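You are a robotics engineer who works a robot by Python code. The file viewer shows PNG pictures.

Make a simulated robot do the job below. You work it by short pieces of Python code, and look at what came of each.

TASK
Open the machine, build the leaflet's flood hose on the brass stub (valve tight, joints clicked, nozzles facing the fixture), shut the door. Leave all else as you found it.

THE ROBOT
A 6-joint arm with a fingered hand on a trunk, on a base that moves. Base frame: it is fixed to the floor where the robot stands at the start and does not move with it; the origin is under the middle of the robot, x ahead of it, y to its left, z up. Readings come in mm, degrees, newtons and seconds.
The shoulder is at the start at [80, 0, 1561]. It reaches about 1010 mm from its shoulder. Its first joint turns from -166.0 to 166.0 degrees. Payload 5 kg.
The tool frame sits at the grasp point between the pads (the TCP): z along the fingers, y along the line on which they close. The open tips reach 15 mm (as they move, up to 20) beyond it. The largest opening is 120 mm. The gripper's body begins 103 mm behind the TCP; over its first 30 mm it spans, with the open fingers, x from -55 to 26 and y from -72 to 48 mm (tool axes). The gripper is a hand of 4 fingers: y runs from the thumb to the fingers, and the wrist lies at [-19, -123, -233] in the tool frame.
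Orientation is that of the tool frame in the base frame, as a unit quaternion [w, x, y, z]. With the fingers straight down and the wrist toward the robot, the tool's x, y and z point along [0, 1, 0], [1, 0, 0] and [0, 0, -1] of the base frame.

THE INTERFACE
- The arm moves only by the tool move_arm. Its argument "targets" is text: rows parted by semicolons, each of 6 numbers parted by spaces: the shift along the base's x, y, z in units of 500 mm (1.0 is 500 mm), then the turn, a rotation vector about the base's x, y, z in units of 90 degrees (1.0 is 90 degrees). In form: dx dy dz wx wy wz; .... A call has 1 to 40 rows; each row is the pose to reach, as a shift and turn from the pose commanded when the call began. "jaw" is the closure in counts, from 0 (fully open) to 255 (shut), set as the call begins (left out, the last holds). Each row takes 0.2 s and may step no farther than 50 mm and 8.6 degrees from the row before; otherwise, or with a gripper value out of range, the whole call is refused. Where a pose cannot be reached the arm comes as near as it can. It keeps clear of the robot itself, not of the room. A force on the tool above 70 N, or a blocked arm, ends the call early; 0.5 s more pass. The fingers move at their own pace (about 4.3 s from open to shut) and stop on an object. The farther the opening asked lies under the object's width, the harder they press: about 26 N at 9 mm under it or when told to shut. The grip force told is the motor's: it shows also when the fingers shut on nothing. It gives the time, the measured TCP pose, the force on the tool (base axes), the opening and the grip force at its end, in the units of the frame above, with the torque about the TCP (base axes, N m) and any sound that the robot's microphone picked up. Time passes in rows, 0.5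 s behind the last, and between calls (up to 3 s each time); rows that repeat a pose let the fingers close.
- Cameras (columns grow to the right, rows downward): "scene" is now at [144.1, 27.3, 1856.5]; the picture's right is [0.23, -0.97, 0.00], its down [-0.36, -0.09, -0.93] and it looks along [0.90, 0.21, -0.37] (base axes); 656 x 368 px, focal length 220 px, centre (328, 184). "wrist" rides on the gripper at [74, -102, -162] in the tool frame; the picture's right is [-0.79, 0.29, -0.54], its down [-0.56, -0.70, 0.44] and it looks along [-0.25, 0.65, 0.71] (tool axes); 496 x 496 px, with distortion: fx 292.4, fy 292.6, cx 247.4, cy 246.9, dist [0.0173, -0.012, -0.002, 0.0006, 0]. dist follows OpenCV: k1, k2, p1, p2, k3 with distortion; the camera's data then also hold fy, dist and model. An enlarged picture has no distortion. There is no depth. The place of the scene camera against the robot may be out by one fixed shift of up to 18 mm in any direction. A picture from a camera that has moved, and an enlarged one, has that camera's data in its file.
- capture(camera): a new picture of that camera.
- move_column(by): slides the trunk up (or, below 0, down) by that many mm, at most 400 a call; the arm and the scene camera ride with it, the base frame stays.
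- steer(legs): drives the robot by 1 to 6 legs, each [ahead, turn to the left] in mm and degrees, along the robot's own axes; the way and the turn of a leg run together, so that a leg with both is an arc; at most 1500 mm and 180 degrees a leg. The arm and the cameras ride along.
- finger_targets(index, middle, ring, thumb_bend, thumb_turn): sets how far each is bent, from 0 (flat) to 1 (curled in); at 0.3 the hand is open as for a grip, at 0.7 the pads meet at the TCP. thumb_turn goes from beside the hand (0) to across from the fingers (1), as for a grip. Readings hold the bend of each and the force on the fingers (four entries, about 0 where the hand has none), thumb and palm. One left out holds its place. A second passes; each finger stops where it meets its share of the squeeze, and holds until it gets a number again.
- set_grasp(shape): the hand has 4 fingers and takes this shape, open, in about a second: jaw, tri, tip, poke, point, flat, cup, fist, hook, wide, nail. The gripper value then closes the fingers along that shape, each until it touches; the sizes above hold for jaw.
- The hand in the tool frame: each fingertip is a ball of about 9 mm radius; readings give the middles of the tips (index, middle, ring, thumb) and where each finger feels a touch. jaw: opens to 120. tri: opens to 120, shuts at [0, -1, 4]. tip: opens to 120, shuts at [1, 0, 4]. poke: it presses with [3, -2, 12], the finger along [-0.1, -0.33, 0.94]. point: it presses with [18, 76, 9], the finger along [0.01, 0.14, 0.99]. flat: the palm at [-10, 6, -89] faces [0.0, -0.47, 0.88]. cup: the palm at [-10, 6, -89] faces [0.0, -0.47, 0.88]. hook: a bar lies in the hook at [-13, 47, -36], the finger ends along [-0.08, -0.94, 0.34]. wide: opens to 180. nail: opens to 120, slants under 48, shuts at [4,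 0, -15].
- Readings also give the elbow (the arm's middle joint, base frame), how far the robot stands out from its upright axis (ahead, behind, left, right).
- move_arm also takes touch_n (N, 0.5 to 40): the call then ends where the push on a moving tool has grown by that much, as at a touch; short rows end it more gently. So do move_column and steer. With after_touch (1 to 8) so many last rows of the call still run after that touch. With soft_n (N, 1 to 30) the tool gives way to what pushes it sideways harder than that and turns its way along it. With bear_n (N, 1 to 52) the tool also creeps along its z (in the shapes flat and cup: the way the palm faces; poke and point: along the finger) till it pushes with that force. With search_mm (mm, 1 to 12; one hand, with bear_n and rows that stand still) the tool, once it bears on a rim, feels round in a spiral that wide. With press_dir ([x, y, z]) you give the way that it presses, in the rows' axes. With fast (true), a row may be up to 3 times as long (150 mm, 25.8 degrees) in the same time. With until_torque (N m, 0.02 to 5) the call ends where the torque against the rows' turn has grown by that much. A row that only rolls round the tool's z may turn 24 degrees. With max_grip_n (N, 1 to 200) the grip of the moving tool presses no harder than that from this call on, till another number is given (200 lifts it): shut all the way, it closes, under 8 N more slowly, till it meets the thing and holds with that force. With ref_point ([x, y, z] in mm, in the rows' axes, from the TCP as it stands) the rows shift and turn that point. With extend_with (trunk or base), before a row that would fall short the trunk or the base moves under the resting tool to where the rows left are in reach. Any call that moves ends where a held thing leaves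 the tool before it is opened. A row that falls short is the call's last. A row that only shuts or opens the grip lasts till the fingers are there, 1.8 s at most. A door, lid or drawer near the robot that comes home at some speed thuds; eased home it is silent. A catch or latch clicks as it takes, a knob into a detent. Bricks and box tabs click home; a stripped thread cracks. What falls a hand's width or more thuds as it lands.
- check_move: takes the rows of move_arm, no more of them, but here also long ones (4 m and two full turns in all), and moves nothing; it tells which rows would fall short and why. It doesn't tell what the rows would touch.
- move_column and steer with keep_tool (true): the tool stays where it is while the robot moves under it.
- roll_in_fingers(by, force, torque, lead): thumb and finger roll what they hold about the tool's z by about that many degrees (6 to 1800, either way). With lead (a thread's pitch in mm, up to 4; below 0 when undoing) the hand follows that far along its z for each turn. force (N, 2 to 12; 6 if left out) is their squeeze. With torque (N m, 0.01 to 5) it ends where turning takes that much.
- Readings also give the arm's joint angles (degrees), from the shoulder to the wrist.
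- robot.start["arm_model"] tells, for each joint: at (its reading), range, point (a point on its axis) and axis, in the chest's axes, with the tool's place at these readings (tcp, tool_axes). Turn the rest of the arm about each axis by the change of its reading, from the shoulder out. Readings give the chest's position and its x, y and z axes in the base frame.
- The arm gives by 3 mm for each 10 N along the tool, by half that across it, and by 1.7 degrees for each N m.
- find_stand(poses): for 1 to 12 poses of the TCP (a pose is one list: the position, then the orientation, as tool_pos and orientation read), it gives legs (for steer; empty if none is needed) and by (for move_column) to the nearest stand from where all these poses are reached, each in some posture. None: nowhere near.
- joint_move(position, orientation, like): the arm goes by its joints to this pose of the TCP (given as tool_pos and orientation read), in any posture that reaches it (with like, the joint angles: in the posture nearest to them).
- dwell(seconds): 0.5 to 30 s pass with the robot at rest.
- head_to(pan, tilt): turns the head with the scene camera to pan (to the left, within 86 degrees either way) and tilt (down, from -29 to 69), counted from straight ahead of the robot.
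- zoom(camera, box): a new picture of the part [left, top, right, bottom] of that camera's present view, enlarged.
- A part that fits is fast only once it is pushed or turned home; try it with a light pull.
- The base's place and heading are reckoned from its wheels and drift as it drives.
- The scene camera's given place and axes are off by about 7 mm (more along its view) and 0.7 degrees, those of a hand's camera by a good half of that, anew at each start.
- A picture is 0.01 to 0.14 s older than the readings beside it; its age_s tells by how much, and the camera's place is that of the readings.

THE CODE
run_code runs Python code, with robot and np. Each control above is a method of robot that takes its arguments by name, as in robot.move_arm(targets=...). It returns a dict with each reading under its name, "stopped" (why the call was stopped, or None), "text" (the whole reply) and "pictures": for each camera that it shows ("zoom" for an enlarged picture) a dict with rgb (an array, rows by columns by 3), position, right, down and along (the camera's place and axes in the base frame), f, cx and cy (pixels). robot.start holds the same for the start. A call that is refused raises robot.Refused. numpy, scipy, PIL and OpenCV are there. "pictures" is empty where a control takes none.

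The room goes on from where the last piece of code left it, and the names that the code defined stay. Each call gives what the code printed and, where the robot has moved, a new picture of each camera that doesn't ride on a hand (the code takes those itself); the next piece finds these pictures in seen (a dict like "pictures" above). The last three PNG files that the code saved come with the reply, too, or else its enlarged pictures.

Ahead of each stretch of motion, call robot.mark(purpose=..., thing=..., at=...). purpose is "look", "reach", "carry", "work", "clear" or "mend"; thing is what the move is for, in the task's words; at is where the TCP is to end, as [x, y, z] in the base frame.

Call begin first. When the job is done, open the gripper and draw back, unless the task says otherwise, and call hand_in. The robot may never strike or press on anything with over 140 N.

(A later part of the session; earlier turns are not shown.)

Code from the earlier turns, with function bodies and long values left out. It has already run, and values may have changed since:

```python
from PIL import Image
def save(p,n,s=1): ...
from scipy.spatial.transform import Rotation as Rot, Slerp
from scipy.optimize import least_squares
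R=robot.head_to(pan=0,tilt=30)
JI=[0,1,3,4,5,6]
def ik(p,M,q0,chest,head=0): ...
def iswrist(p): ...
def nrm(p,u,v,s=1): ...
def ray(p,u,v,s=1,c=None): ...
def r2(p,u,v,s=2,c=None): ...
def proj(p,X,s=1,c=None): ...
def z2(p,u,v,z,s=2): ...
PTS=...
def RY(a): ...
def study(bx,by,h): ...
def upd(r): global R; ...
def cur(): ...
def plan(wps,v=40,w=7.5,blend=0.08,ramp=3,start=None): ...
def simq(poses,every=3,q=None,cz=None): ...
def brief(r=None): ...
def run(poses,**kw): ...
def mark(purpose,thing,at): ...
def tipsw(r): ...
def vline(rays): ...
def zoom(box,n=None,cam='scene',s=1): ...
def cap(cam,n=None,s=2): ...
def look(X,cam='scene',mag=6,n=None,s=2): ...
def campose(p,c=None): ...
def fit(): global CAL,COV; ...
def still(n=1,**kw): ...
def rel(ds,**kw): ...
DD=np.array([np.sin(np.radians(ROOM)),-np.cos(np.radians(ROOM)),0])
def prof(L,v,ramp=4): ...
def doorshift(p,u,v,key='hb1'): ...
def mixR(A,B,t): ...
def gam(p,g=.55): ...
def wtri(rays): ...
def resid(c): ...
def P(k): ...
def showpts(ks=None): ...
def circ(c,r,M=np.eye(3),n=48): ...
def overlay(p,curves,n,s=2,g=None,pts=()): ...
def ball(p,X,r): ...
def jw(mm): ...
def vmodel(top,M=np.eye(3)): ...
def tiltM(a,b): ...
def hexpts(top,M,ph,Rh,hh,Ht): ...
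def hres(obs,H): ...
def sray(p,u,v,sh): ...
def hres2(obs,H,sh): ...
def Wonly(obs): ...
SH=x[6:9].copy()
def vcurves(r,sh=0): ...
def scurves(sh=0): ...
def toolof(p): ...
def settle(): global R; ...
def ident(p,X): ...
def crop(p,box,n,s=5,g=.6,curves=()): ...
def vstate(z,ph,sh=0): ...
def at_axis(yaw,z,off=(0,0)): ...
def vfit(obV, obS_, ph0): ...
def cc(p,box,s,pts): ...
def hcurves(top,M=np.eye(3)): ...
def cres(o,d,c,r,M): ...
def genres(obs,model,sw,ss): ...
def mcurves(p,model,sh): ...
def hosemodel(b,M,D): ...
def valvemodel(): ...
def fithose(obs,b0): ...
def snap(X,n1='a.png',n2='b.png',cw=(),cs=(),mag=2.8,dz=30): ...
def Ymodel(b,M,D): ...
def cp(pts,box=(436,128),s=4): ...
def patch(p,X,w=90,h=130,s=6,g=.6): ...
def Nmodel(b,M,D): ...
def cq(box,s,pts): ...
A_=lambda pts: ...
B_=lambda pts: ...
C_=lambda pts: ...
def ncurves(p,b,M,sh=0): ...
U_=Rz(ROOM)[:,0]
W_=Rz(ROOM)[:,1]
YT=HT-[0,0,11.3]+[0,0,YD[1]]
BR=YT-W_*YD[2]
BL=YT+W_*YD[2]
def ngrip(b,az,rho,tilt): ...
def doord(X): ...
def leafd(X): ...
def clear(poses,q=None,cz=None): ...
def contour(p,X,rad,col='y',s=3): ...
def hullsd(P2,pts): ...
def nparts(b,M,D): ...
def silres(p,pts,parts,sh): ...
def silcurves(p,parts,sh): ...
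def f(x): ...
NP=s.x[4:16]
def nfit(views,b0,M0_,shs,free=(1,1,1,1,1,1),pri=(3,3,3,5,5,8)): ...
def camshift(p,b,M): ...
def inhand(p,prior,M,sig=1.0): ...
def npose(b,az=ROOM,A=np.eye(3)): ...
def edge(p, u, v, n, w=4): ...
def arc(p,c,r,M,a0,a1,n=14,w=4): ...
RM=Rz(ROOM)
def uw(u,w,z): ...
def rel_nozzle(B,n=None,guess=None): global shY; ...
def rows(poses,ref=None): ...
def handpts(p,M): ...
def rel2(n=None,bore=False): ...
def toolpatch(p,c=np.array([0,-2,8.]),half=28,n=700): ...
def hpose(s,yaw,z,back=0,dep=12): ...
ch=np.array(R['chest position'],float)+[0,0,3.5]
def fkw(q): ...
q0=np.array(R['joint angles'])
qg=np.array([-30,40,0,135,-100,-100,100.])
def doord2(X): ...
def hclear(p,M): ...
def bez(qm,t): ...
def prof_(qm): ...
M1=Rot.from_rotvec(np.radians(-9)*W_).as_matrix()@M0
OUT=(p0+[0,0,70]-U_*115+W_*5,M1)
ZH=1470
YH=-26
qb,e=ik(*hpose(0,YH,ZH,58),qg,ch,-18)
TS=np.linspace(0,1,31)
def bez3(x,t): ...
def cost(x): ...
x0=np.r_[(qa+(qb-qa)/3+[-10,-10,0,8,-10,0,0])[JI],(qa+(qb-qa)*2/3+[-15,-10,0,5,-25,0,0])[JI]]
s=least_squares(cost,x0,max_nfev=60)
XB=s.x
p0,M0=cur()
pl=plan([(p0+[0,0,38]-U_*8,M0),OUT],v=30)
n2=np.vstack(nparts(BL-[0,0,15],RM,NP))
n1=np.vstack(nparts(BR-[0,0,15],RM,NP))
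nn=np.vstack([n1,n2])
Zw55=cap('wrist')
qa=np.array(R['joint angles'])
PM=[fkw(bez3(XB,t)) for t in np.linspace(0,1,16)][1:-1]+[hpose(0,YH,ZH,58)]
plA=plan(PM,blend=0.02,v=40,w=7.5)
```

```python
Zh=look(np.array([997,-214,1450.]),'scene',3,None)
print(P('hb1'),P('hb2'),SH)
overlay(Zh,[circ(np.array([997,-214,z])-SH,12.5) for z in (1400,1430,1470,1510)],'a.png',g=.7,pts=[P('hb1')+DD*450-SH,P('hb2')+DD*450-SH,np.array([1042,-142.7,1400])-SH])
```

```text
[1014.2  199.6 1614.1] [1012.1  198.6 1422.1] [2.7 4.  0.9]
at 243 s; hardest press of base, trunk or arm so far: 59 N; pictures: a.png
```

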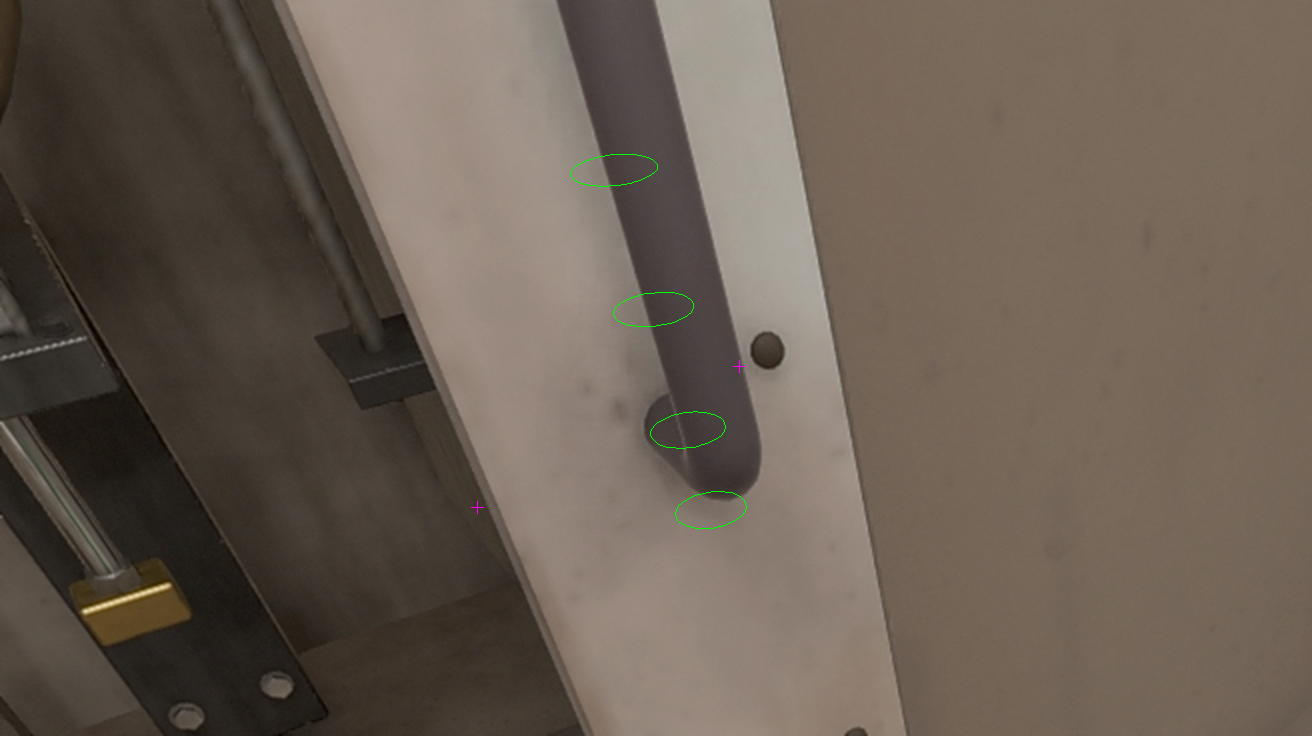

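```python
BAR_O=np.array([996.,-222.,0]);ZH=1495;YH=-25
def doord2(X):
    u=(X-[1042,-142.7,0])@U_;w=(X-[1042,-142.7,0])@W_
    d1=np.hypot(max(-u,u-35,0),max(w,0))
    d3=np.linalg.norm([X[0]-996,X[1]+220,max(1410-X[2],0)])-14
    t=np.clip((X-[996,-220,1410])@U_,0,50);d5=np.linalg.norm(X-(np.array([996,-220,1410.])+U_*t))-15
    return min(d1,d3,d5)
qb,e=ik(*hpose(0,YH,ZH,58),qg,ch,-18);print(qb,e)
XB=least_squares(cost,XB,max_nfev=40).x
PM=[fkw(bez3(XB,t)) for t in np.linspace(0,1,16)][1:-1]+[hpose(0,YH,ZH,58)]
plA=plan(PM,blend=0.02,v=40,w=8.2);print(len(plA),[round(hclear(*pm)) for pm in plA])
print(robot.check_move(targets=rows(plA))['text'])
print([p.round().tolist() for p,M in plA[::3]])
```

```text
[-33.6  39.4   0.  145.1 -73.  -91.3  85.7] 8.322543238454629e-13
26 [125, 120, 117, 116, 116, 109, 96, 84, 73, 62, 51, 41, 34, 30, 31, 35, 30, 33, 43, 41, 33, 29, 29, 31, 34, 35]
every row is in reach
fingertips at the last pose, as now bent (base frame): [[949.0, -236.0, 1495.0], [904.0, -183.0, 1484.0], [895.0, -177.0, 1461.0], [968.0, -180.0, 1494.0]]
[[1024.0, 28.0, 1238.0], [1019.0, 3.0, 1271.0], [1017.0, -14.0, 1298.0], [1015.0, -30.0, 1324.0], [1009.0, -49.0, 1350.0], [996.0, -74.0, 1377.0], [976.0, -105.0, 1408.0], [955.0, -146.0, 1445.0], [952.0, -198.0, 1489.0]]
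at 243 s; hardest press of base, trunk or arm so far: 59 N; pictures: scene
```

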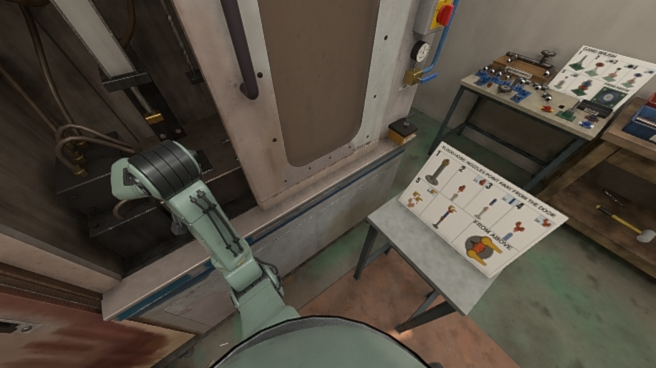

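```python
mark('reach','door handle',hpose(0,YH,ZH)[0])
upd(robot.set_grasp(shape='jaw'));brief()
run(plA,jaw=110,max_grip_n=200)
Zh2=look(BAR_O+[0,0,ZH],'scene',3,None)
overlay(Zh2,[circ(BAR_O+[0,0,z]-SH,12.5) for z in (1460,1495,1530)],'a.png',g=.7,pts=[cur()[0]+cur()[1]@np.array(t)-SH for t in R['fingertips']])
Zh3=look(BAR_O+[0,0,ZH],'wrist',1.5,None)
overlay(Zh3,[circ(BAR_O+[0,0,z],12.5) for z in (1460,1495,1530,1570,1600)],'b.png',g=.7)
```

```text
t 243.9 pos [1025.0, 32.3, 1232.4] yaw 64.4 z [ 33.8 -12.2 -44.6] | stopped: None
   ft_force: [0.4, 0.1, -0.1] | ft_torque: [0.01, -0.01, -0.02] | grip_width: 115.7 | gripper_force: 0.1 | bend: [0.31, 0.32, 0.37, 0.32, 0.97] | finger forces: [0.0, 0.0, 0.0, 0.0, 0.0, 0.0] | fingertips: [[7.5, 66.8, 5.2], [-14.8, 66.2, 5.2], [-34.7, 58.0, 2.7], [-0.9, -69.4, 3.3]] | joint angles: [-26.3, 31.2, 0.0, 134.6, 16.4, -111.5, -54.2] | robot x, y, heading: [407.8, -67.7, -17.8] | chest position: [411.9, -65.8, 1423.4] | hardest press of base, trunk or arm so far: 59 N | stops so far: 1
t 249.6 pos [953.9, -208.7, 1495.6] yaw -110.2 z [ 53.8 -19.8   0.1] | stopped: None
   ft_force: [0.0, 0.5, -1.3] | ft_torque: [-0.04, -0.02, 0.02] | grip_width: 68.2 | gripper_force: 0.0 | bend: [0.47, 0.47, 0.47, 0.47, 1.0] | finger forces: [0.0, 0.0, 0.0, 0.1, 0.0, 0.2] | fingertips: [[7.8, 42.7, 4.9], [-13.9, 43.1, 4.9], [-35.2, 44.0, 0.7], [-0.1, -43.6, 3.9]] | joint angles: [-32.8, 39.3, 0.0, 145.1, -72.2, -91.3, 85.9] | joints allow a turn about the tool's z of: [30.0, -10.0] | robot x, y, heading: [407.8, -67.7, -17.8] | chest position: [412.0, -65.9, 1423.4] | hardest press of base, trunk or arm so far: 59 N | stops so far: 1
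at 250 s; hardest press of base, trunk or arm so far: 59 N; pictures: scene, a.png, b.png
```

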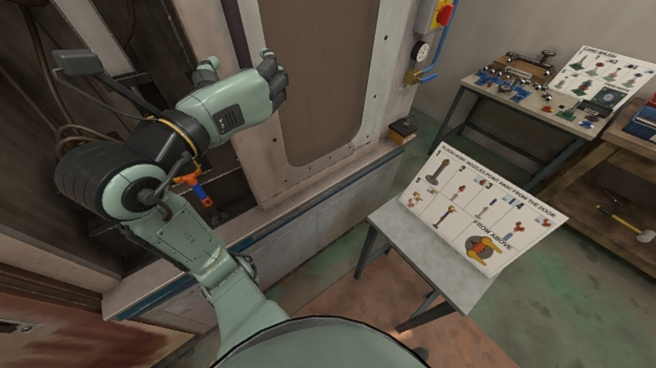

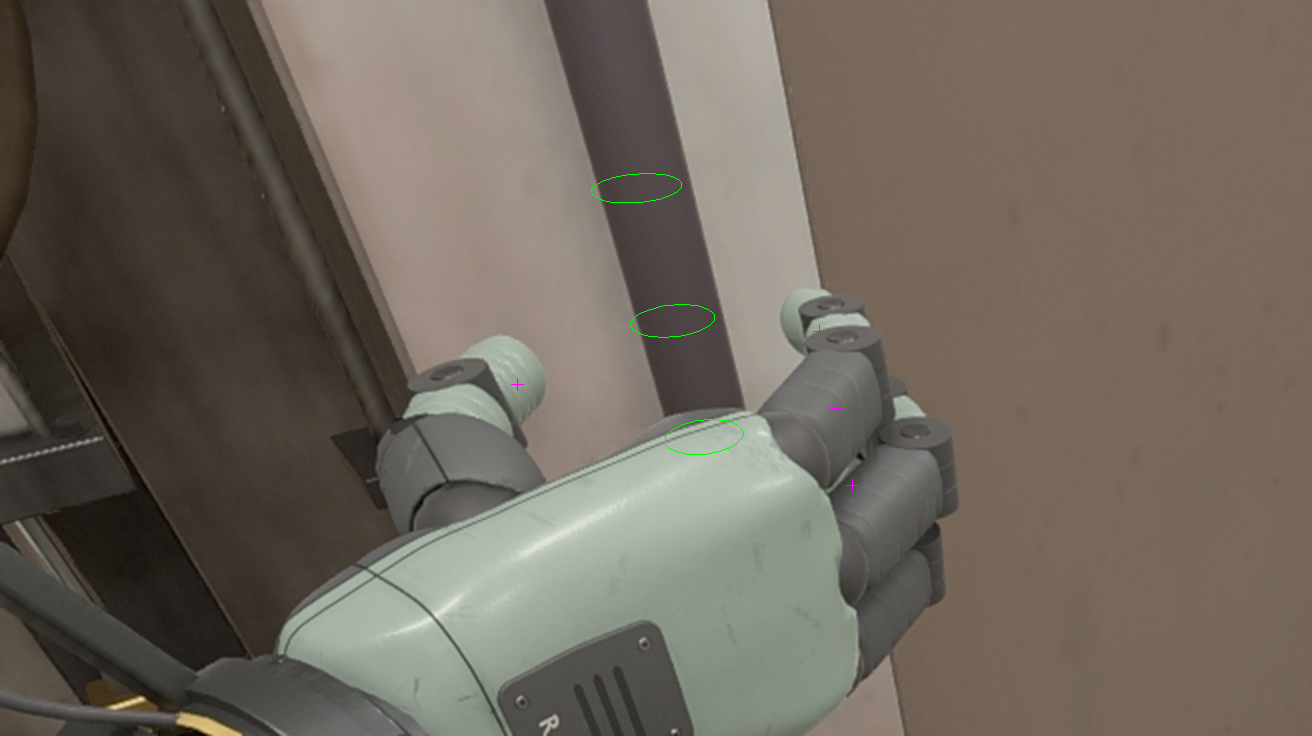

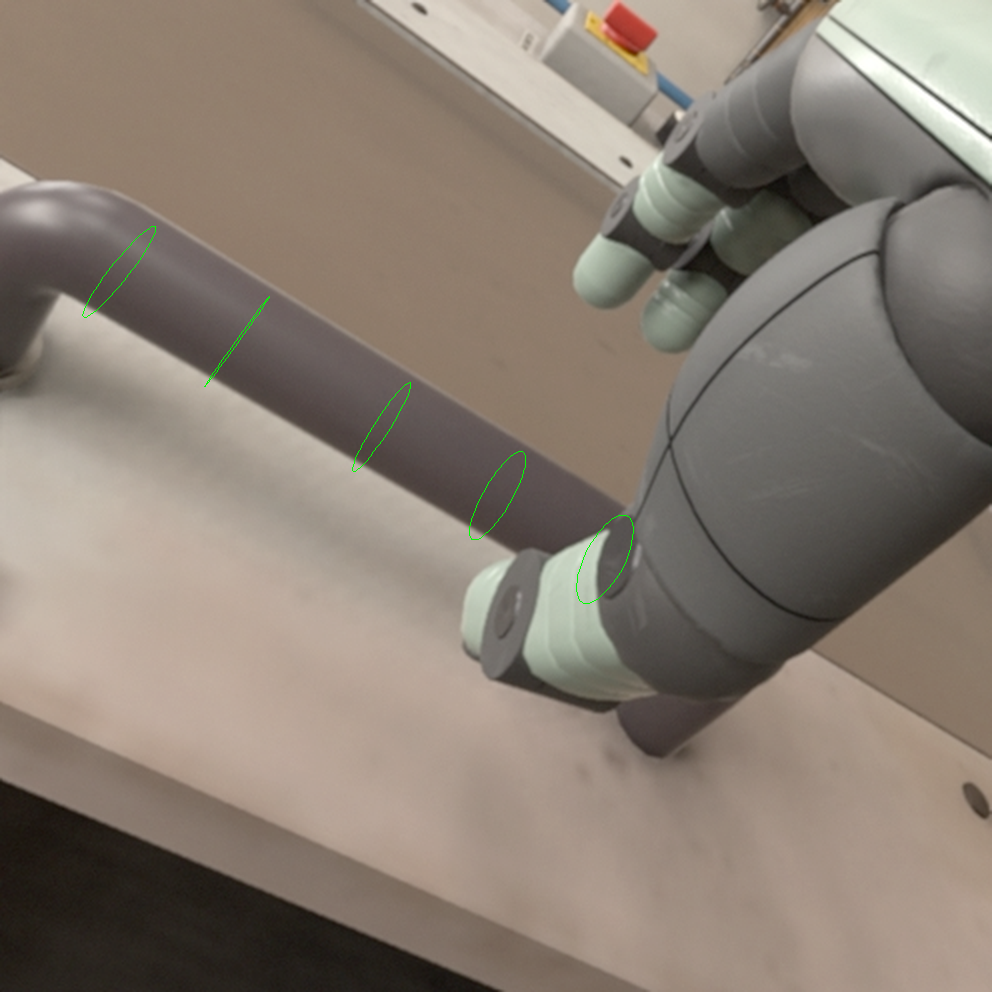

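```python
BAR_O=np.array([995.5,-223.,0])
pl=plan([hpose(0,YH,ZH,0,13)],v=20)
run(pl)
still(1,jaw=255,soft_n=6)
print(R['text'])
look(YT+[10,0,-10],'scene',5,'a.png');look(BAR_O+[0,0,ZH],'wrist',1.5,'b.png');
```

```text
t 250.8 pos [1008.1, -228.0, 1493.7] yaw -110.4 z [ 53.7 -20.    0.2] | stopped: None
   ft_force: [-0.7, -0.2, 0.0] | ft_torque: [-0.01, -0.02, -0.02] | grip_width: 68.2 | gripper_force: 0.1 | bend: [0.47, 0.47, 0.47, 0.47, 1.0] | finger forces: [0.0, 0.1, 0.0, 0.0, 0.0, 0.0] | fingertips: [[7.8, 42.7, 4.9], [-13.9, 43.1, 4.9], [-35.2, 44.0, 0.7], [-0.1, -43.6, 3.9]] | joint angles: [-27.7, 40.0, 0.0, 136.7, -67.1, -88.7, 93.1] | joints allow a turn about the tool's z of: [30.0, -200.0] | robot x, y, heading: [407.8, -67.7, -17.8] | chest position: [411.9, -65.8, 1423.4] | hardest press of base, trunk or arm so far: 59 N | stops so far: 1
t 253.6 pos [1013.0, -229.0, 1493.5] yaw -110.5 z [ 53.7 -20.1  -0.1] | stopped: None
   ft_force: [9.1, -2.5, 2.1] | ft_torque: [-0.12, 0.03, 0.02] | grip_width: 16.6 | gripper_force: 25.8 | bend: [0.65, 0.65, 0.63, 0.65, 1.0] | finger forces: [12.5, 6.2, 2.1, 0.0, 20.1, 0.0] | fingertips: [[6.2, 16.9, 5.6], [-14.1, 16.6, 4.9], [-36.4, 20.5, -0.3], [0.8, -13.5, 2.4]] | touch: [[7.6, 14.3, -2.0], [-13.4, 12.1, 0.2], [-35.7, 14.8, -3.2], [1.1, -8.5, -2.6]] | joint angles: [-27.5, 40.0, 0.0, 136.1, -67.1, -88.3, 93.2] | joints allow a turn about the tool's z of: [30.0, -200.0] | robot x, y, heading: [408.0, -67.8, -17.8] | chest position: [412.7, -67.2, 1424.2] | hardest press of base, trunk or arm so far: 59 N | stops so far: 1
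t: 253.6
tool_pos: [1013.0, -229.0, 1493.5]
orientation: [0.128, 0.697, -0.124, 0.695]
ft_force: [9.1, -2.5, 2.1]
ft_torque: [-0.12, 0.03, 0.02]
grip_width: 16.6
gripper_force: 25.8
shape: jaw
bend: [0.65, 0.65, 0.63, 0.65, 1.0]
finger forces: [12.5, 6.2, 2.1, 0.0, 20.1, 0.0]
fingertips: [[6.2, 16.9, 5.6], [-14.1, 16.6, 4.9], [-36.4, 20.5, -0.3], [0.8, -13.5, 2.4]]
touch: [[7.6, 14.3, -2.0], [-13.4, 12.1, 0.2], [-35.7, 14.8, -3.2], [1.1, -8.5, -2.6]]
joint angles: [-27.5, 40.0, 0.0, 136.1, -67.1, -88.3, 93.2]
elbow: [774.9, -42.6, 1135.6]
joints allow a turn about the tool's z of: [30.0, -200.0]
trunk travel left (down, up): [-700.0, 140.0]
robot x, y, heading: [408.0, -67.8, -17.8]
stands out: [640.0, 296.0, 338.0, 338.0]
chest position: [412.7, -67.2, 1424.2]
chest axes: [[0.9513, -0.3082, -0.0017], [0.3082, 0.9513, 0.0], [0.0016, -0.0005, 1.0]]
head pan, tilt: [-14.0, 50.1]
hardest press of base, trunk or arm so far: 59 N
stops so far: 1
at 254 s; hardest press of base, trunk or arm so far: 59 N; pictures: scene, a.png, b.png
```

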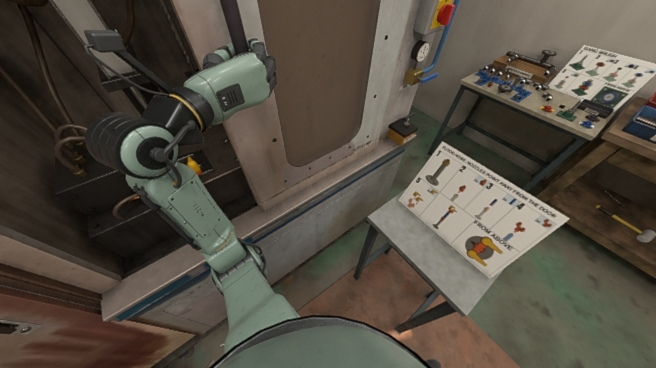

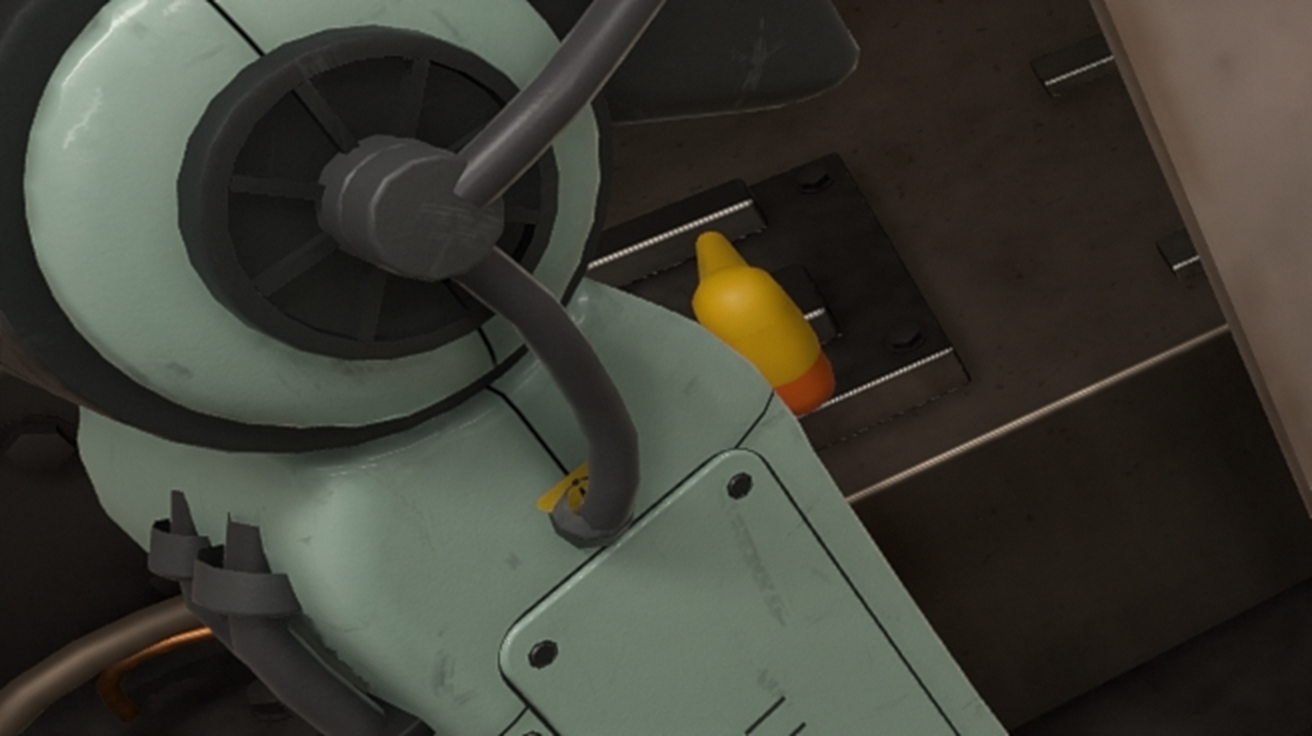

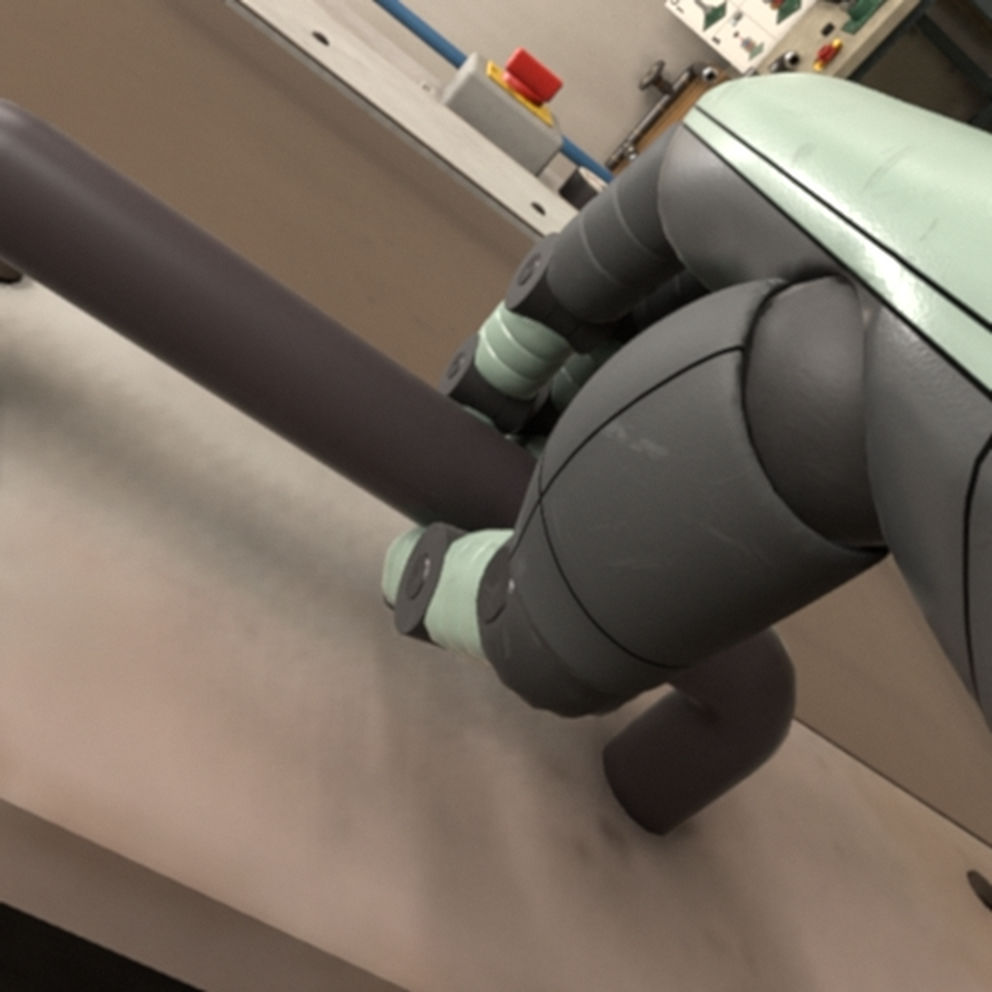

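```python
p0,M0=cur()
mark('work','door, sliding it shut',p0-DD*452)
upd(robot.head_to(pan=40,tilt=28));brief()
S=cap('scene');pe=p0-DD*455
pts=[pe,pe+M0@np.array([-19,-123,-233.]),pe+M0@np.array([74,-102,-162.])]
overlay(S,[ball(S,pts[1],68)],'a.png',pts=pts+[P('hb1'),P('hb2')])
S0=robot.start['pictures']['scene'];overlay(S0,[ball(S0,pts[1],68)],'b.png',pts=pts+[P('hb1'),P('hb2')])
```

```text
t 255.2 pos [1013.2, -228.9, 1493.5] yaw -110.6 z [ 53.6 -20.2  -0.1] | stopped: None
   ft_force: [7.3, -4.7, 1.5] | ft_torque: [-0.08, 0.0, 0.05] | grip_width: 16.6 | gripper_force: 25.5 | bend: [0.65, 0.65, 0.63, 0.65, 1.0] | finger forces: [12.7, 6.5, 2.3, 0.0, 19.7, 0.0] | fingertips: [[6.2, 16.9, 5.6], [-14.1, 16.6, 4.9], [-36.4, 20.5, -0.3], [0.8, -13.5, 2.4]] | touch: [[8.2, 14.4, -0.9], [-13.8, 12.4, 0.1], [-36.1, 13.3, -2.8], [0.5, -9.7, -3.1]] | joint angles: [-27.6, 40.1, 0.0, 136.1, -67.3, -88.2, 93.2] | robot x, y, heading: [407.8, -67.7, -17.8] | chest position: [412.8, -67.5, 1424.2] | hardest press of base, trunk or arm so far: 59 N | stops so far: 1
at 255 s; hardest press of base, trunk or arm so far: 59 N; pictures: scene, a.png, b.png
```

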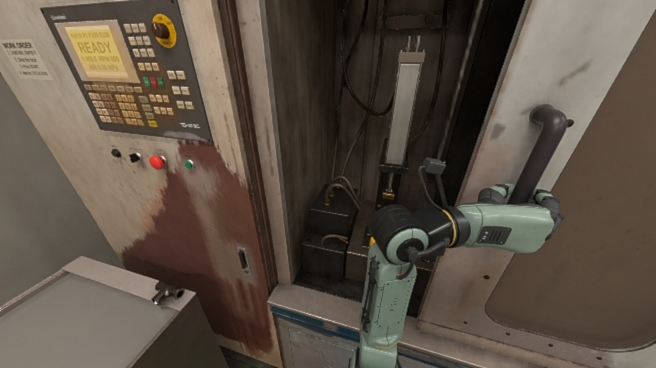

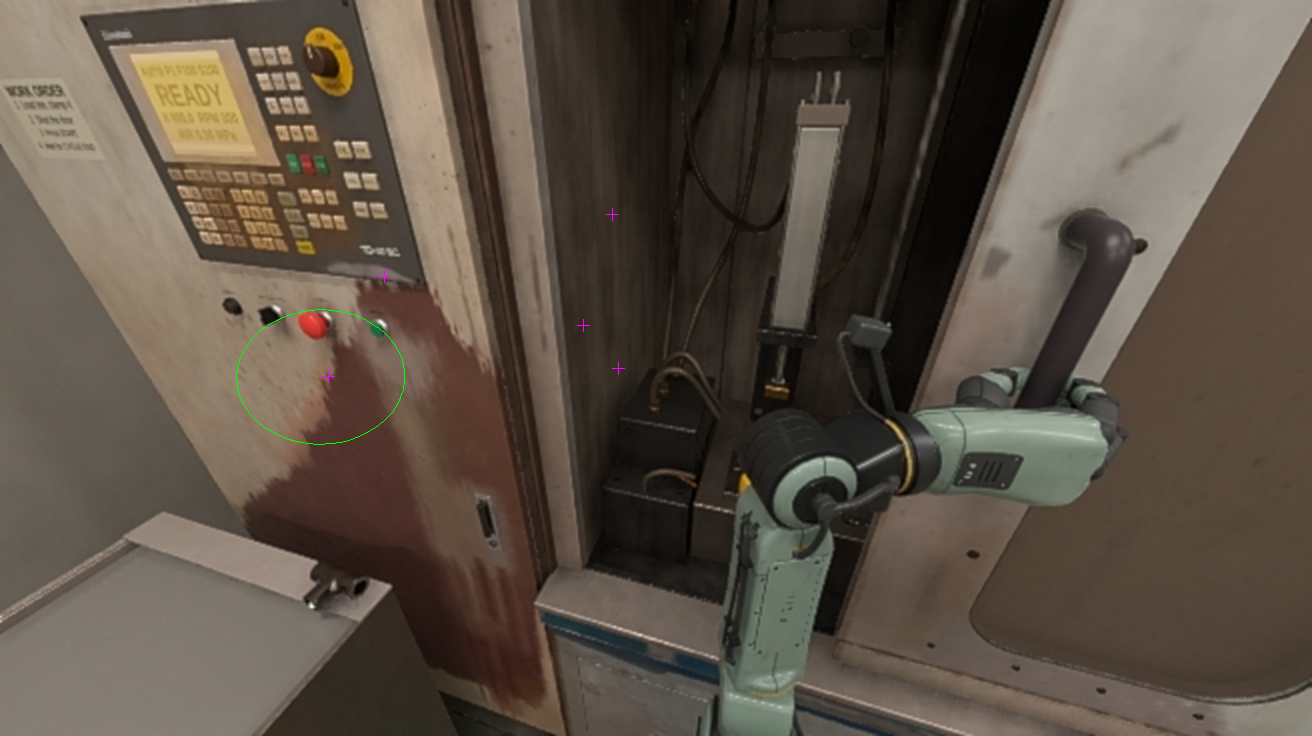

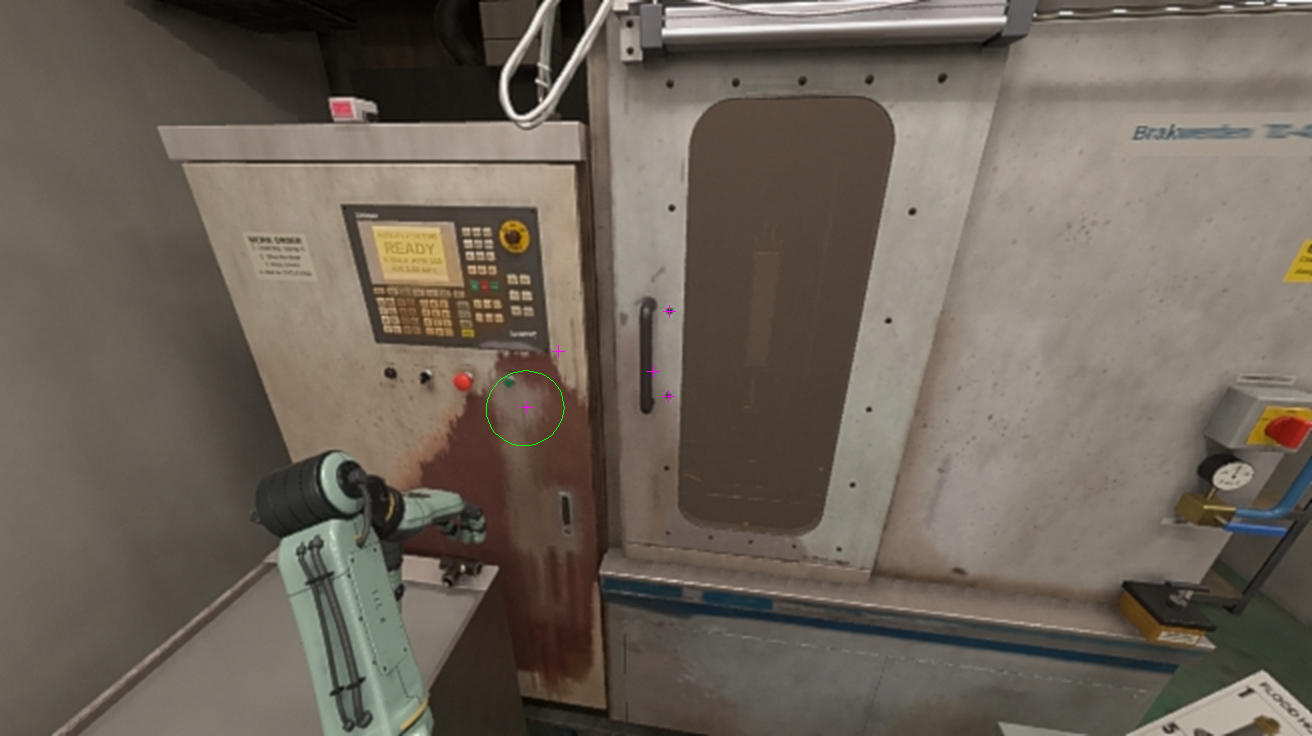

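```python
def tri2(a,b):
    rs=[r2(S,*a),r2(S0,*b)];A=sum(np.eye(3)-np.outer(d,d) for o,d in rs);bb=sum((np.eye(3)-np.outer(d,d))@o for o,d in rs);return np.linalg.solve(A,bb)
for n,a,b in [('panel corner',(424,285),(548,352)),('green',(378,328),(508,381)),('estop',(313,325),(463,382)),('cart corner',(392,585),(500,567)),('lock',(486,518),(566,512))]:
    X=tri2(a,b);print(n,X,'u',round((X-[1042,-142.7,0])@U_))
for X in pts: print(X,'u',round((X-[1042,-142.7,0])@U_))
simq([(p0-DD*s,M0) for s in np.linspace(0,465,10)],1);
```

```text
panel corner [ 968.1  454.9 1517. ] u -25
green [ 955.8  552.4 1444.1] u -29
estop [ 926.5  645.1 1444.8] u -51
cart corner [847.3 571.1 998.9] u -136
lock [ 962.4  444.2 1095.5] u -31
[ 975.7  224.5 1493.5] u -36
[ 800.6  421.3 1474.2] u -194
[ 860.   377.2 1567.2] u -139
0 [1013.  -229.  1493.5] [-27.5  40.    0.  135.9 -67.3 -88.3  93.4] 0.0 elb [ 776.  -43. 1138.] wr [ 838.  -32. 1474.]
1 [1008.8 -177.5 1493.5] [-35.7  40.2   0.  134.5 -75.5 -88.5  94.8] 0.0 elb [ 767.   -2. 1139.] wr [ 834.   19. 1474.]
2 [1004.5 -126.  1493.5] [-43.4  40.8   0.  131.8 -83.2 -89.   97. ] 0.0 elb [ 755.   35. 1142.] wr [ 829.   71. 1474.]
3 [1000.3  -74.5 1493.5] [-50.3  41.7   0.  128.  -90.1 -89.9 100. ] 0.0 elb [ 741.   69. 1146.] wr [ 825.  122. 1474.]
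4 [ 996.1  -23.  1493.5] [-56.5  43.    0.  123.1 -96.1 -91.4 103.5] 0.0 elb [ 728.   99. 1153.] wr [ 821.  174. 1474.]
5 [ 991.8   28.5 1493.5] [ -61.9   44.7    0.   117.2 -101.1  -93.5  107.4] 0.0 elb [ 714.  126. 1163.] wr [ 817.  225. 1474.]
6 [ 987.6   80.  1493.5] [ -66.5   46.9    0.   110.4 -105.1  -96.1  111.5] 0.0 elb [ 702.  151. 1175.] wr [ 812.  277. 1474.]
7 [ 983.4  131.5 1493.5] [ -70.6   49.7    0.   102.6 -108.2  -99.2  115.9] 0.0 elb [ 692.  175. 1191.] wr [ 808.  328. 1474.]
8 [ 979.1  182.9 1493.5] [ -74.1   53.     0.    93.7 -110.3 -102.7  120.6] 0.0 elb [ 682.  198. 1211.] wr [ 804.  380. 1474.]
9 [ 974.9  234.4 1493.5] [ -77.1   57.1    0.    83.5 -111.4 -106.6  125.9] 0.0 elb [ 674.  220. 1236.] wr [ 800.  431. 1474.]
at 255 s; hardest press of base, trunk or arm so far: 59 N; pictures: none, as the robot has not moved
```

```python
p0,M0=cur()
pl=plan([(p0-DD*430+U_*2,M0)],v=24,ramp=5)
print(len(pl),robot.check_move(targets=rows(pl))['text'].split('\n')[0])
run(pl)
S=look(P('hb1')-[0,-30,90],'scene',1.8,None);overlay(S,[],'a.png',pts=[P('hb1')-SH,P('hb2')-SH])
```

```text
22 every row is in reach
t 260.0 pos [981.0, 192.0, 1493.3] yaw -110.8 z [ 53.6 -20.3  -0.1] | stopped: None
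   ft_force: [8.2, -16.7, 0.4] | ft_torque: [-0.14, -0.07, 0.19] | grip_width: 15.4 | gripper_force: 26.1 | bend: [0.62, 0.63, 0.6, 0.65, 1.0] | finger forces: [17.1, 7.3, 4.4, 0.0, 14.8, 0.0] | fingertips: [[6.8, 19.9, 4.6], [-13.7, 18.4, 4.5], [-35.7, 24.1, 1.0], [0.6, -7.3, 0.9]] | touch: [[8.1, 19.5, -4.7], [-13.7, 15.6, -0.6], [-36.0, 19.1, -2.7], [-0.2, -3.1, -5.5]] | joint angles: [-74.8, 54.0, 0.0, 91.3, -110.7, -103.5, 122.0] | joints allow a turn about the tool's z of: [30.0, -210.0] | robot x, y, heading: [407.8, -67.7, -17.8] | chest position: [412.9, -69.4, 1424.9] | hardest press of base, trunk or arm so far: 59 N | stops so far: 1
at 260 s; hardest press of base, trunk or arm so far: 59 N; pictures: scene, a.png
```

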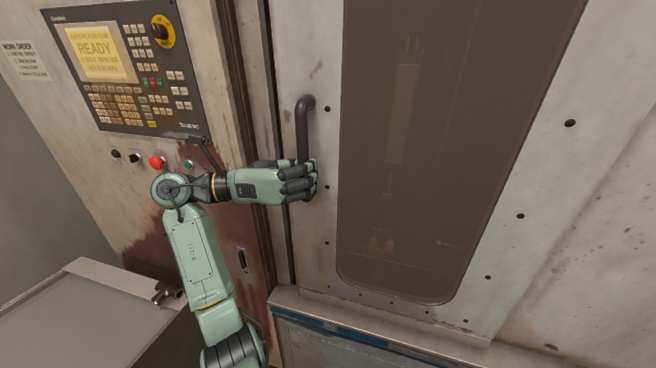

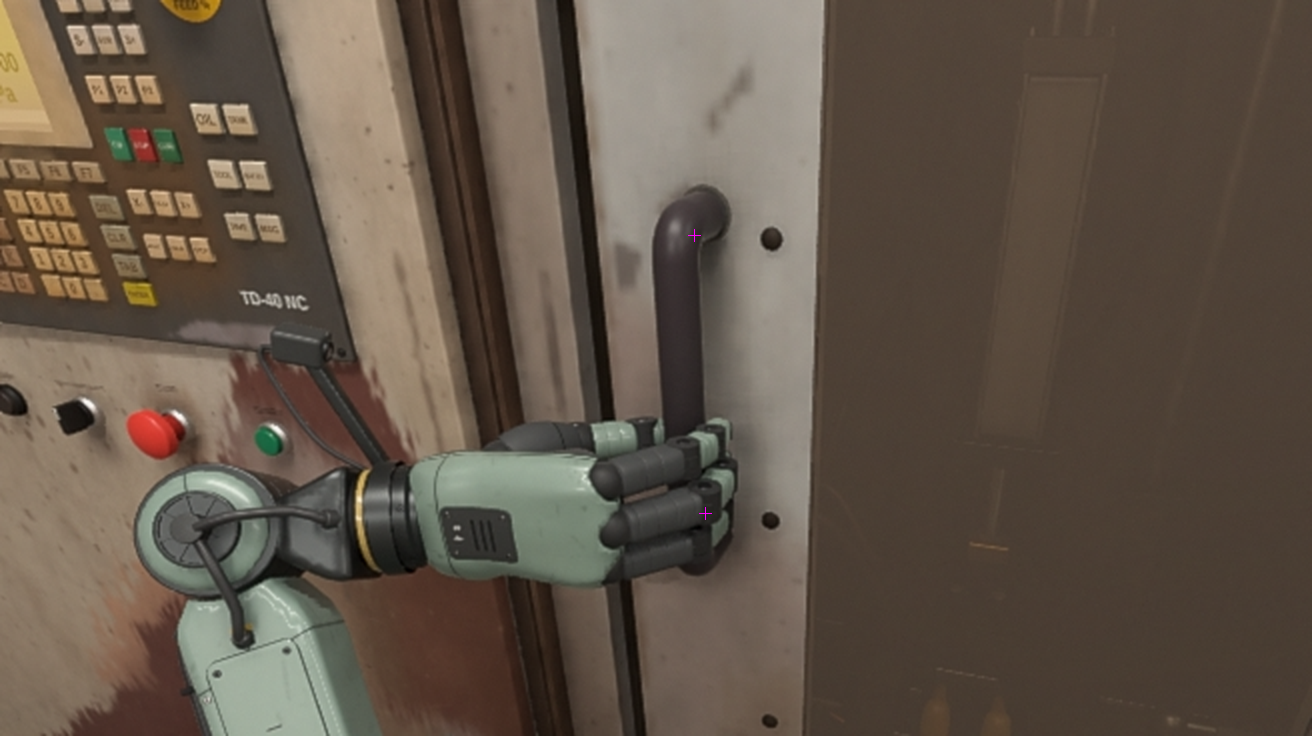

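```python
rel([-DD*s for s in list(np.arange(5,31,5))+list(np.arange(33,64,3))],touch_n=9)
S=look(P('hb1')-[0,-30,90],'scene',1.8,None);overlay(S,[],'a.png',pts=[P('hb1')-SH,P('hb2')-SH])
```

```text
t 264.0 pos [980.9, 243.0, 1492.1] yaw -110.5 z [ 53.7 -20.    0.1] | stopped: stopped in row 17: the force on the tool changed by as much as was asked; the commanded pose now lies on the row's line, as far along as the tool got
   ft_force: [9.5, -14.4, 1.5] | ft_torque: [-0.1, -0.07, 0.24] | grip_width: 15.0 | gripper_force: 26.1 | bend: [0.64, 0.66, 0.62, 0.65, 1.0] | finger forces: [17.0, 6.2, 3.3, 0.0, 14.7, 0.0] | fingertips: [[6.4, 18.3, 4.5], [-13.8, 14.6, 3.7], [-36.5, 21.6, -0.4], [0.2, -4.8, -1.1]] | touch: [[8.5, 20.5, -8.2], [-14.1, 15.4, -3.5], [-36.0, 18.5, -5.9], [0.5, -1.6, -9.7]] | joint angles: [-77.4, 58.3, 0.0, 80.3, -111.1, -107.2, 128.0] | joints allow a turn about the tool's z of: [20.0, -230.0] | robot x, y, heading: [407.8, -67.7, -17.7] | chest position: [412.5, -69.7, 1425.0] | heard: thud | hardest press of base, trunk or arm so far: 59 N | stops so far: 1 | stopped in row 17: the force on the tool changed by as much as was asked; the commanded pose now lies on the row's line, as far along as the tool got
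at 264 s; hardest press of base, trunk or arm so far: 59 N; pictures: scene, a.png
```

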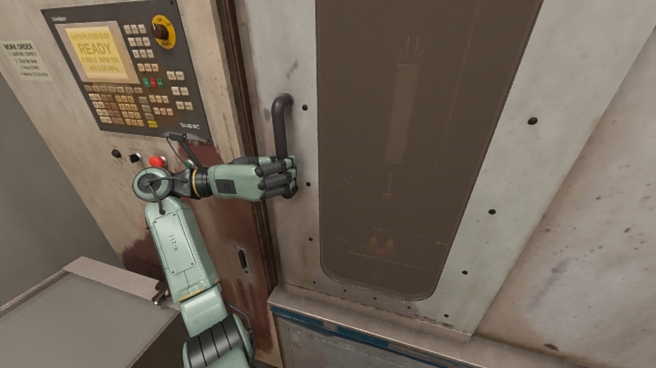

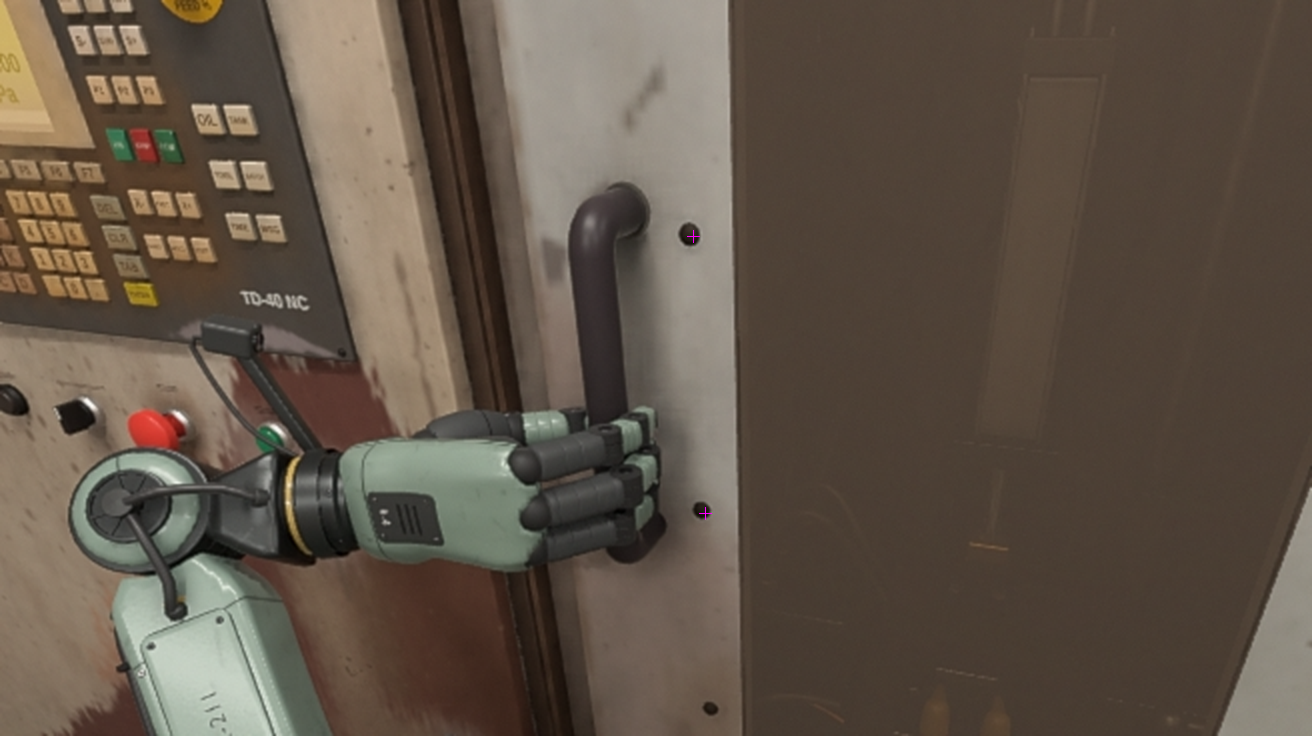

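```python
acc=[look(YT+[0,0,-45],'scene',3,None) for _ in range(6)]
im=np.mean([a['rgb'].astype(float) for a in acc],0)
c=im[60:300,230:430];lo=np.percentile(c,1,axis=(0,1));
e=np.clip((im-lo)*7,0,255).astype(np.uint8)
Zf=dict(acc[0]);Zf['rgb']=e
overlay(Zf,[],'a.png',pts=[BL+[0,0,5]+U_*41.5-SH,BR+[0,0,5]+U_*41.5-SH])
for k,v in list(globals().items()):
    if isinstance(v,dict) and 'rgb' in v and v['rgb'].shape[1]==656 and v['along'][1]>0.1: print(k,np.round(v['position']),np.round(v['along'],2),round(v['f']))
```

```text
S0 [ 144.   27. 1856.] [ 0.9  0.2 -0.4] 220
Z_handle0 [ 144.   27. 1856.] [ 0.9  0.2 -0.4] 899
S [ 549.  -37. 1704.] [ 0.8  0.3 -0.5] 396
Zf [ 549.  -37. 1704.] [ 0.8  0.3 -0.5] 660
at 264 s; hardest press of base, trunk or arm so far: 59 N; pictures: a.png
```

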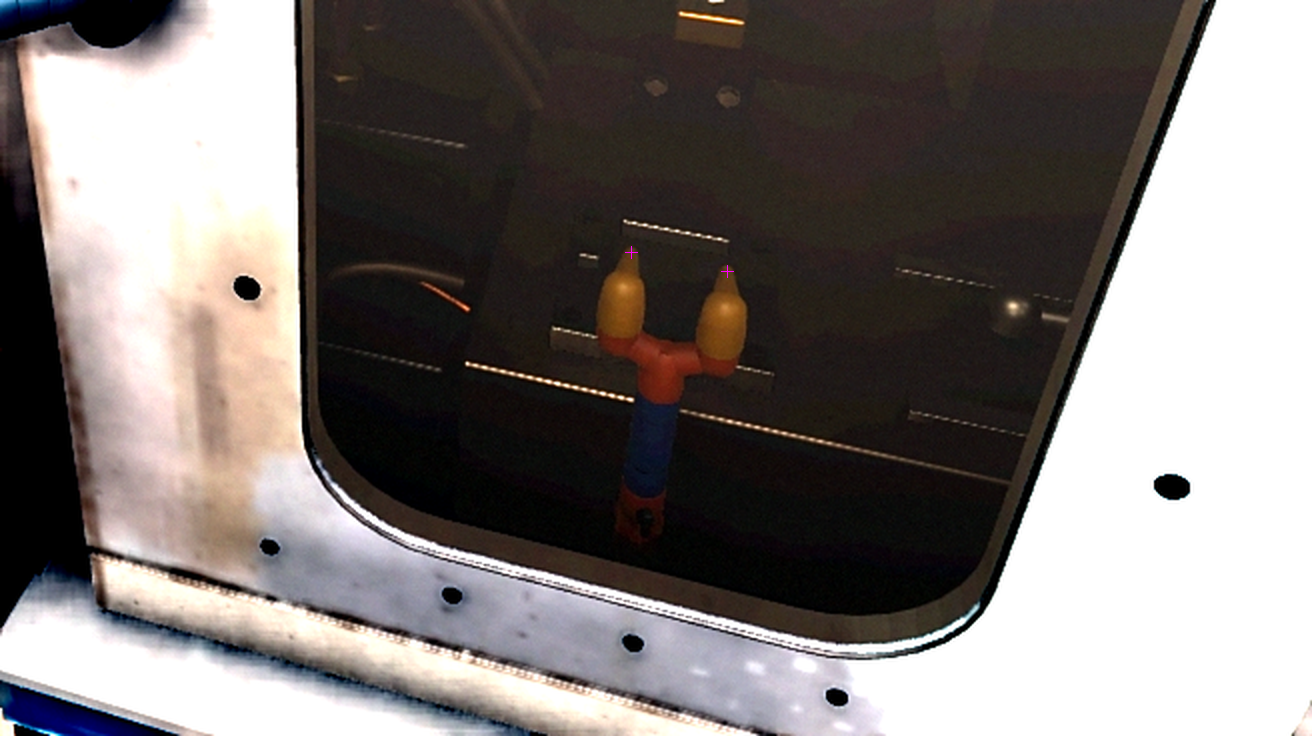

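```python
Sb=look(P('hb1'),'scene',6,None)
p0,M0=cur();pe=p0-M0[:,2]*75-U_*70+[0,0,-25]
mark('clear','door handle',pe)
still(1,jaw=120)
pl=plan([(p0-M0[:,2]*60,M0),(pe,M0)],v=25)
print(robot.check_move(targets=rows(pl))['text'].split('\n')[0])
run(pl,jaw=0)
Sa=look(P('hb1'),'scene',6,None)
def boltpos(p):
    g=p['rgb'].astype(float).mean(2);u,v=proj(p,P('hb1')-SH)[0];m=(g<70);yy,xx=np.mgrid[:g.shape[0],:g.shape[1]]
    m&=(np.hypot(xx-u,yy-v)<38);o,d=ray(p,xx[m].mean(),yy[m].mean(),1);t=((P('hb1')-SH-o)@U_)/(d@U_);return RM.T@(o+t*d+SH-P('hb1'))
print('bolt offset before/after release (u,w,z)',boltpos(Sb),boltpos(Sa))
S=look(P('hb1')-[0,-30,90],'scene',1.8,None);overlay(S,[],'a.png',pts=[P('hb1')-SH,P('hb2')-SH])
acc=[look(YT+[0,0,-45],'scene',4,None) for _ in range(6)]
im=np.mean([a['rgb'].astype(float) for a in acc],0);lo=np.percentile(im[60:300,230:430],1,axis=(0,1))
Image.fromarray(np.clip((im-lo)*8,0,255).astype(np.uint8)).resize((1312,736),Image.LANCZOS).save('b.png')
save(cap('wrist'),'c.png')
```

```text
t 267.5 pos [978.0, 240.7, 1494.7] yaw -110.1 z [ 53.8 -19.7   0.4] | stopped: None
   ft_force: [-11.0, -5.3, -0.6] | mean force: [-2.4, -2.49, -0.09] | ft_torque: [-0.04, -0.03, 0.28] | grip_width: 64.9 | gripper_force: 0.1 | bend: [0.49, 0.49, 0.48, 0.48, 1.0] | finger forces: [0.0, 0.1, 0.1, 0.0, 10.8, 0.0] | fingertips: [[7.3, 41.1, 4.4], [-14.8, 41.6, 4.4], [-35.5, 42.2, -0.3], [0.3, -40.9, 3.4]] | touch: [-, -, -, [5.3, -46.1, 13.6]] | joint angles: [-77.0, 57.8, 0.0, 81.8, -110.5, -106.6, 127.7] | joints allow a turn about the tool's z of: [20.0, -230.0] | robot x, y, heading: [407.8, -67.7, -17.8] | chest position: [408.9, -66.2, 1424.7] | hardest press of base, trunk or arm so far: 59 N | stops so far: 1
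every row is in reach
t 269.5 pos [837.3, 274.2, 1466.2] yaw -111.0 z [ 53.5 -20.5  -0.1] | stopped: None
   ft_force: [0.3, 0.3, -0.1] | ft_torque: [-0.02, -0.04, -0.02] | grip_width: 114.3 | gripper_force: 0.1 | bend: [0.3, 0.3, 0.3, 0.29, 0.97] | finger forces: [0.0, 0.0, 0.0, 0.1, 0.0, 0.1] | fingertips: [[8.3, 67.3, 4.5], [-14.8, 68.9, 4.5], [-36.5, 69.8, 0.2], [0.4, -70.2, 2.2]] | joint angles: [-90.6, 52.3, 0.0, 88.6, -124.0, -113.9, 120.9] | joints allow a turn about the tool's z of: [0.0, -220.0] | robot x, y, heading: [407.8, -67.7, -17.8] | chest position: [411.6, -66.0, 1423.5] | hardest press of base, trunk or arm so far: 59 N | stops so far: 1
bolt offset before/after release (u,w,z) [0.  2.7 0.5] [0.  2.7 0.4]
at 269 s; hardest press of base, trunk or arm so far: 59 N; pictures: scene, a.png, b.png, c.png
```

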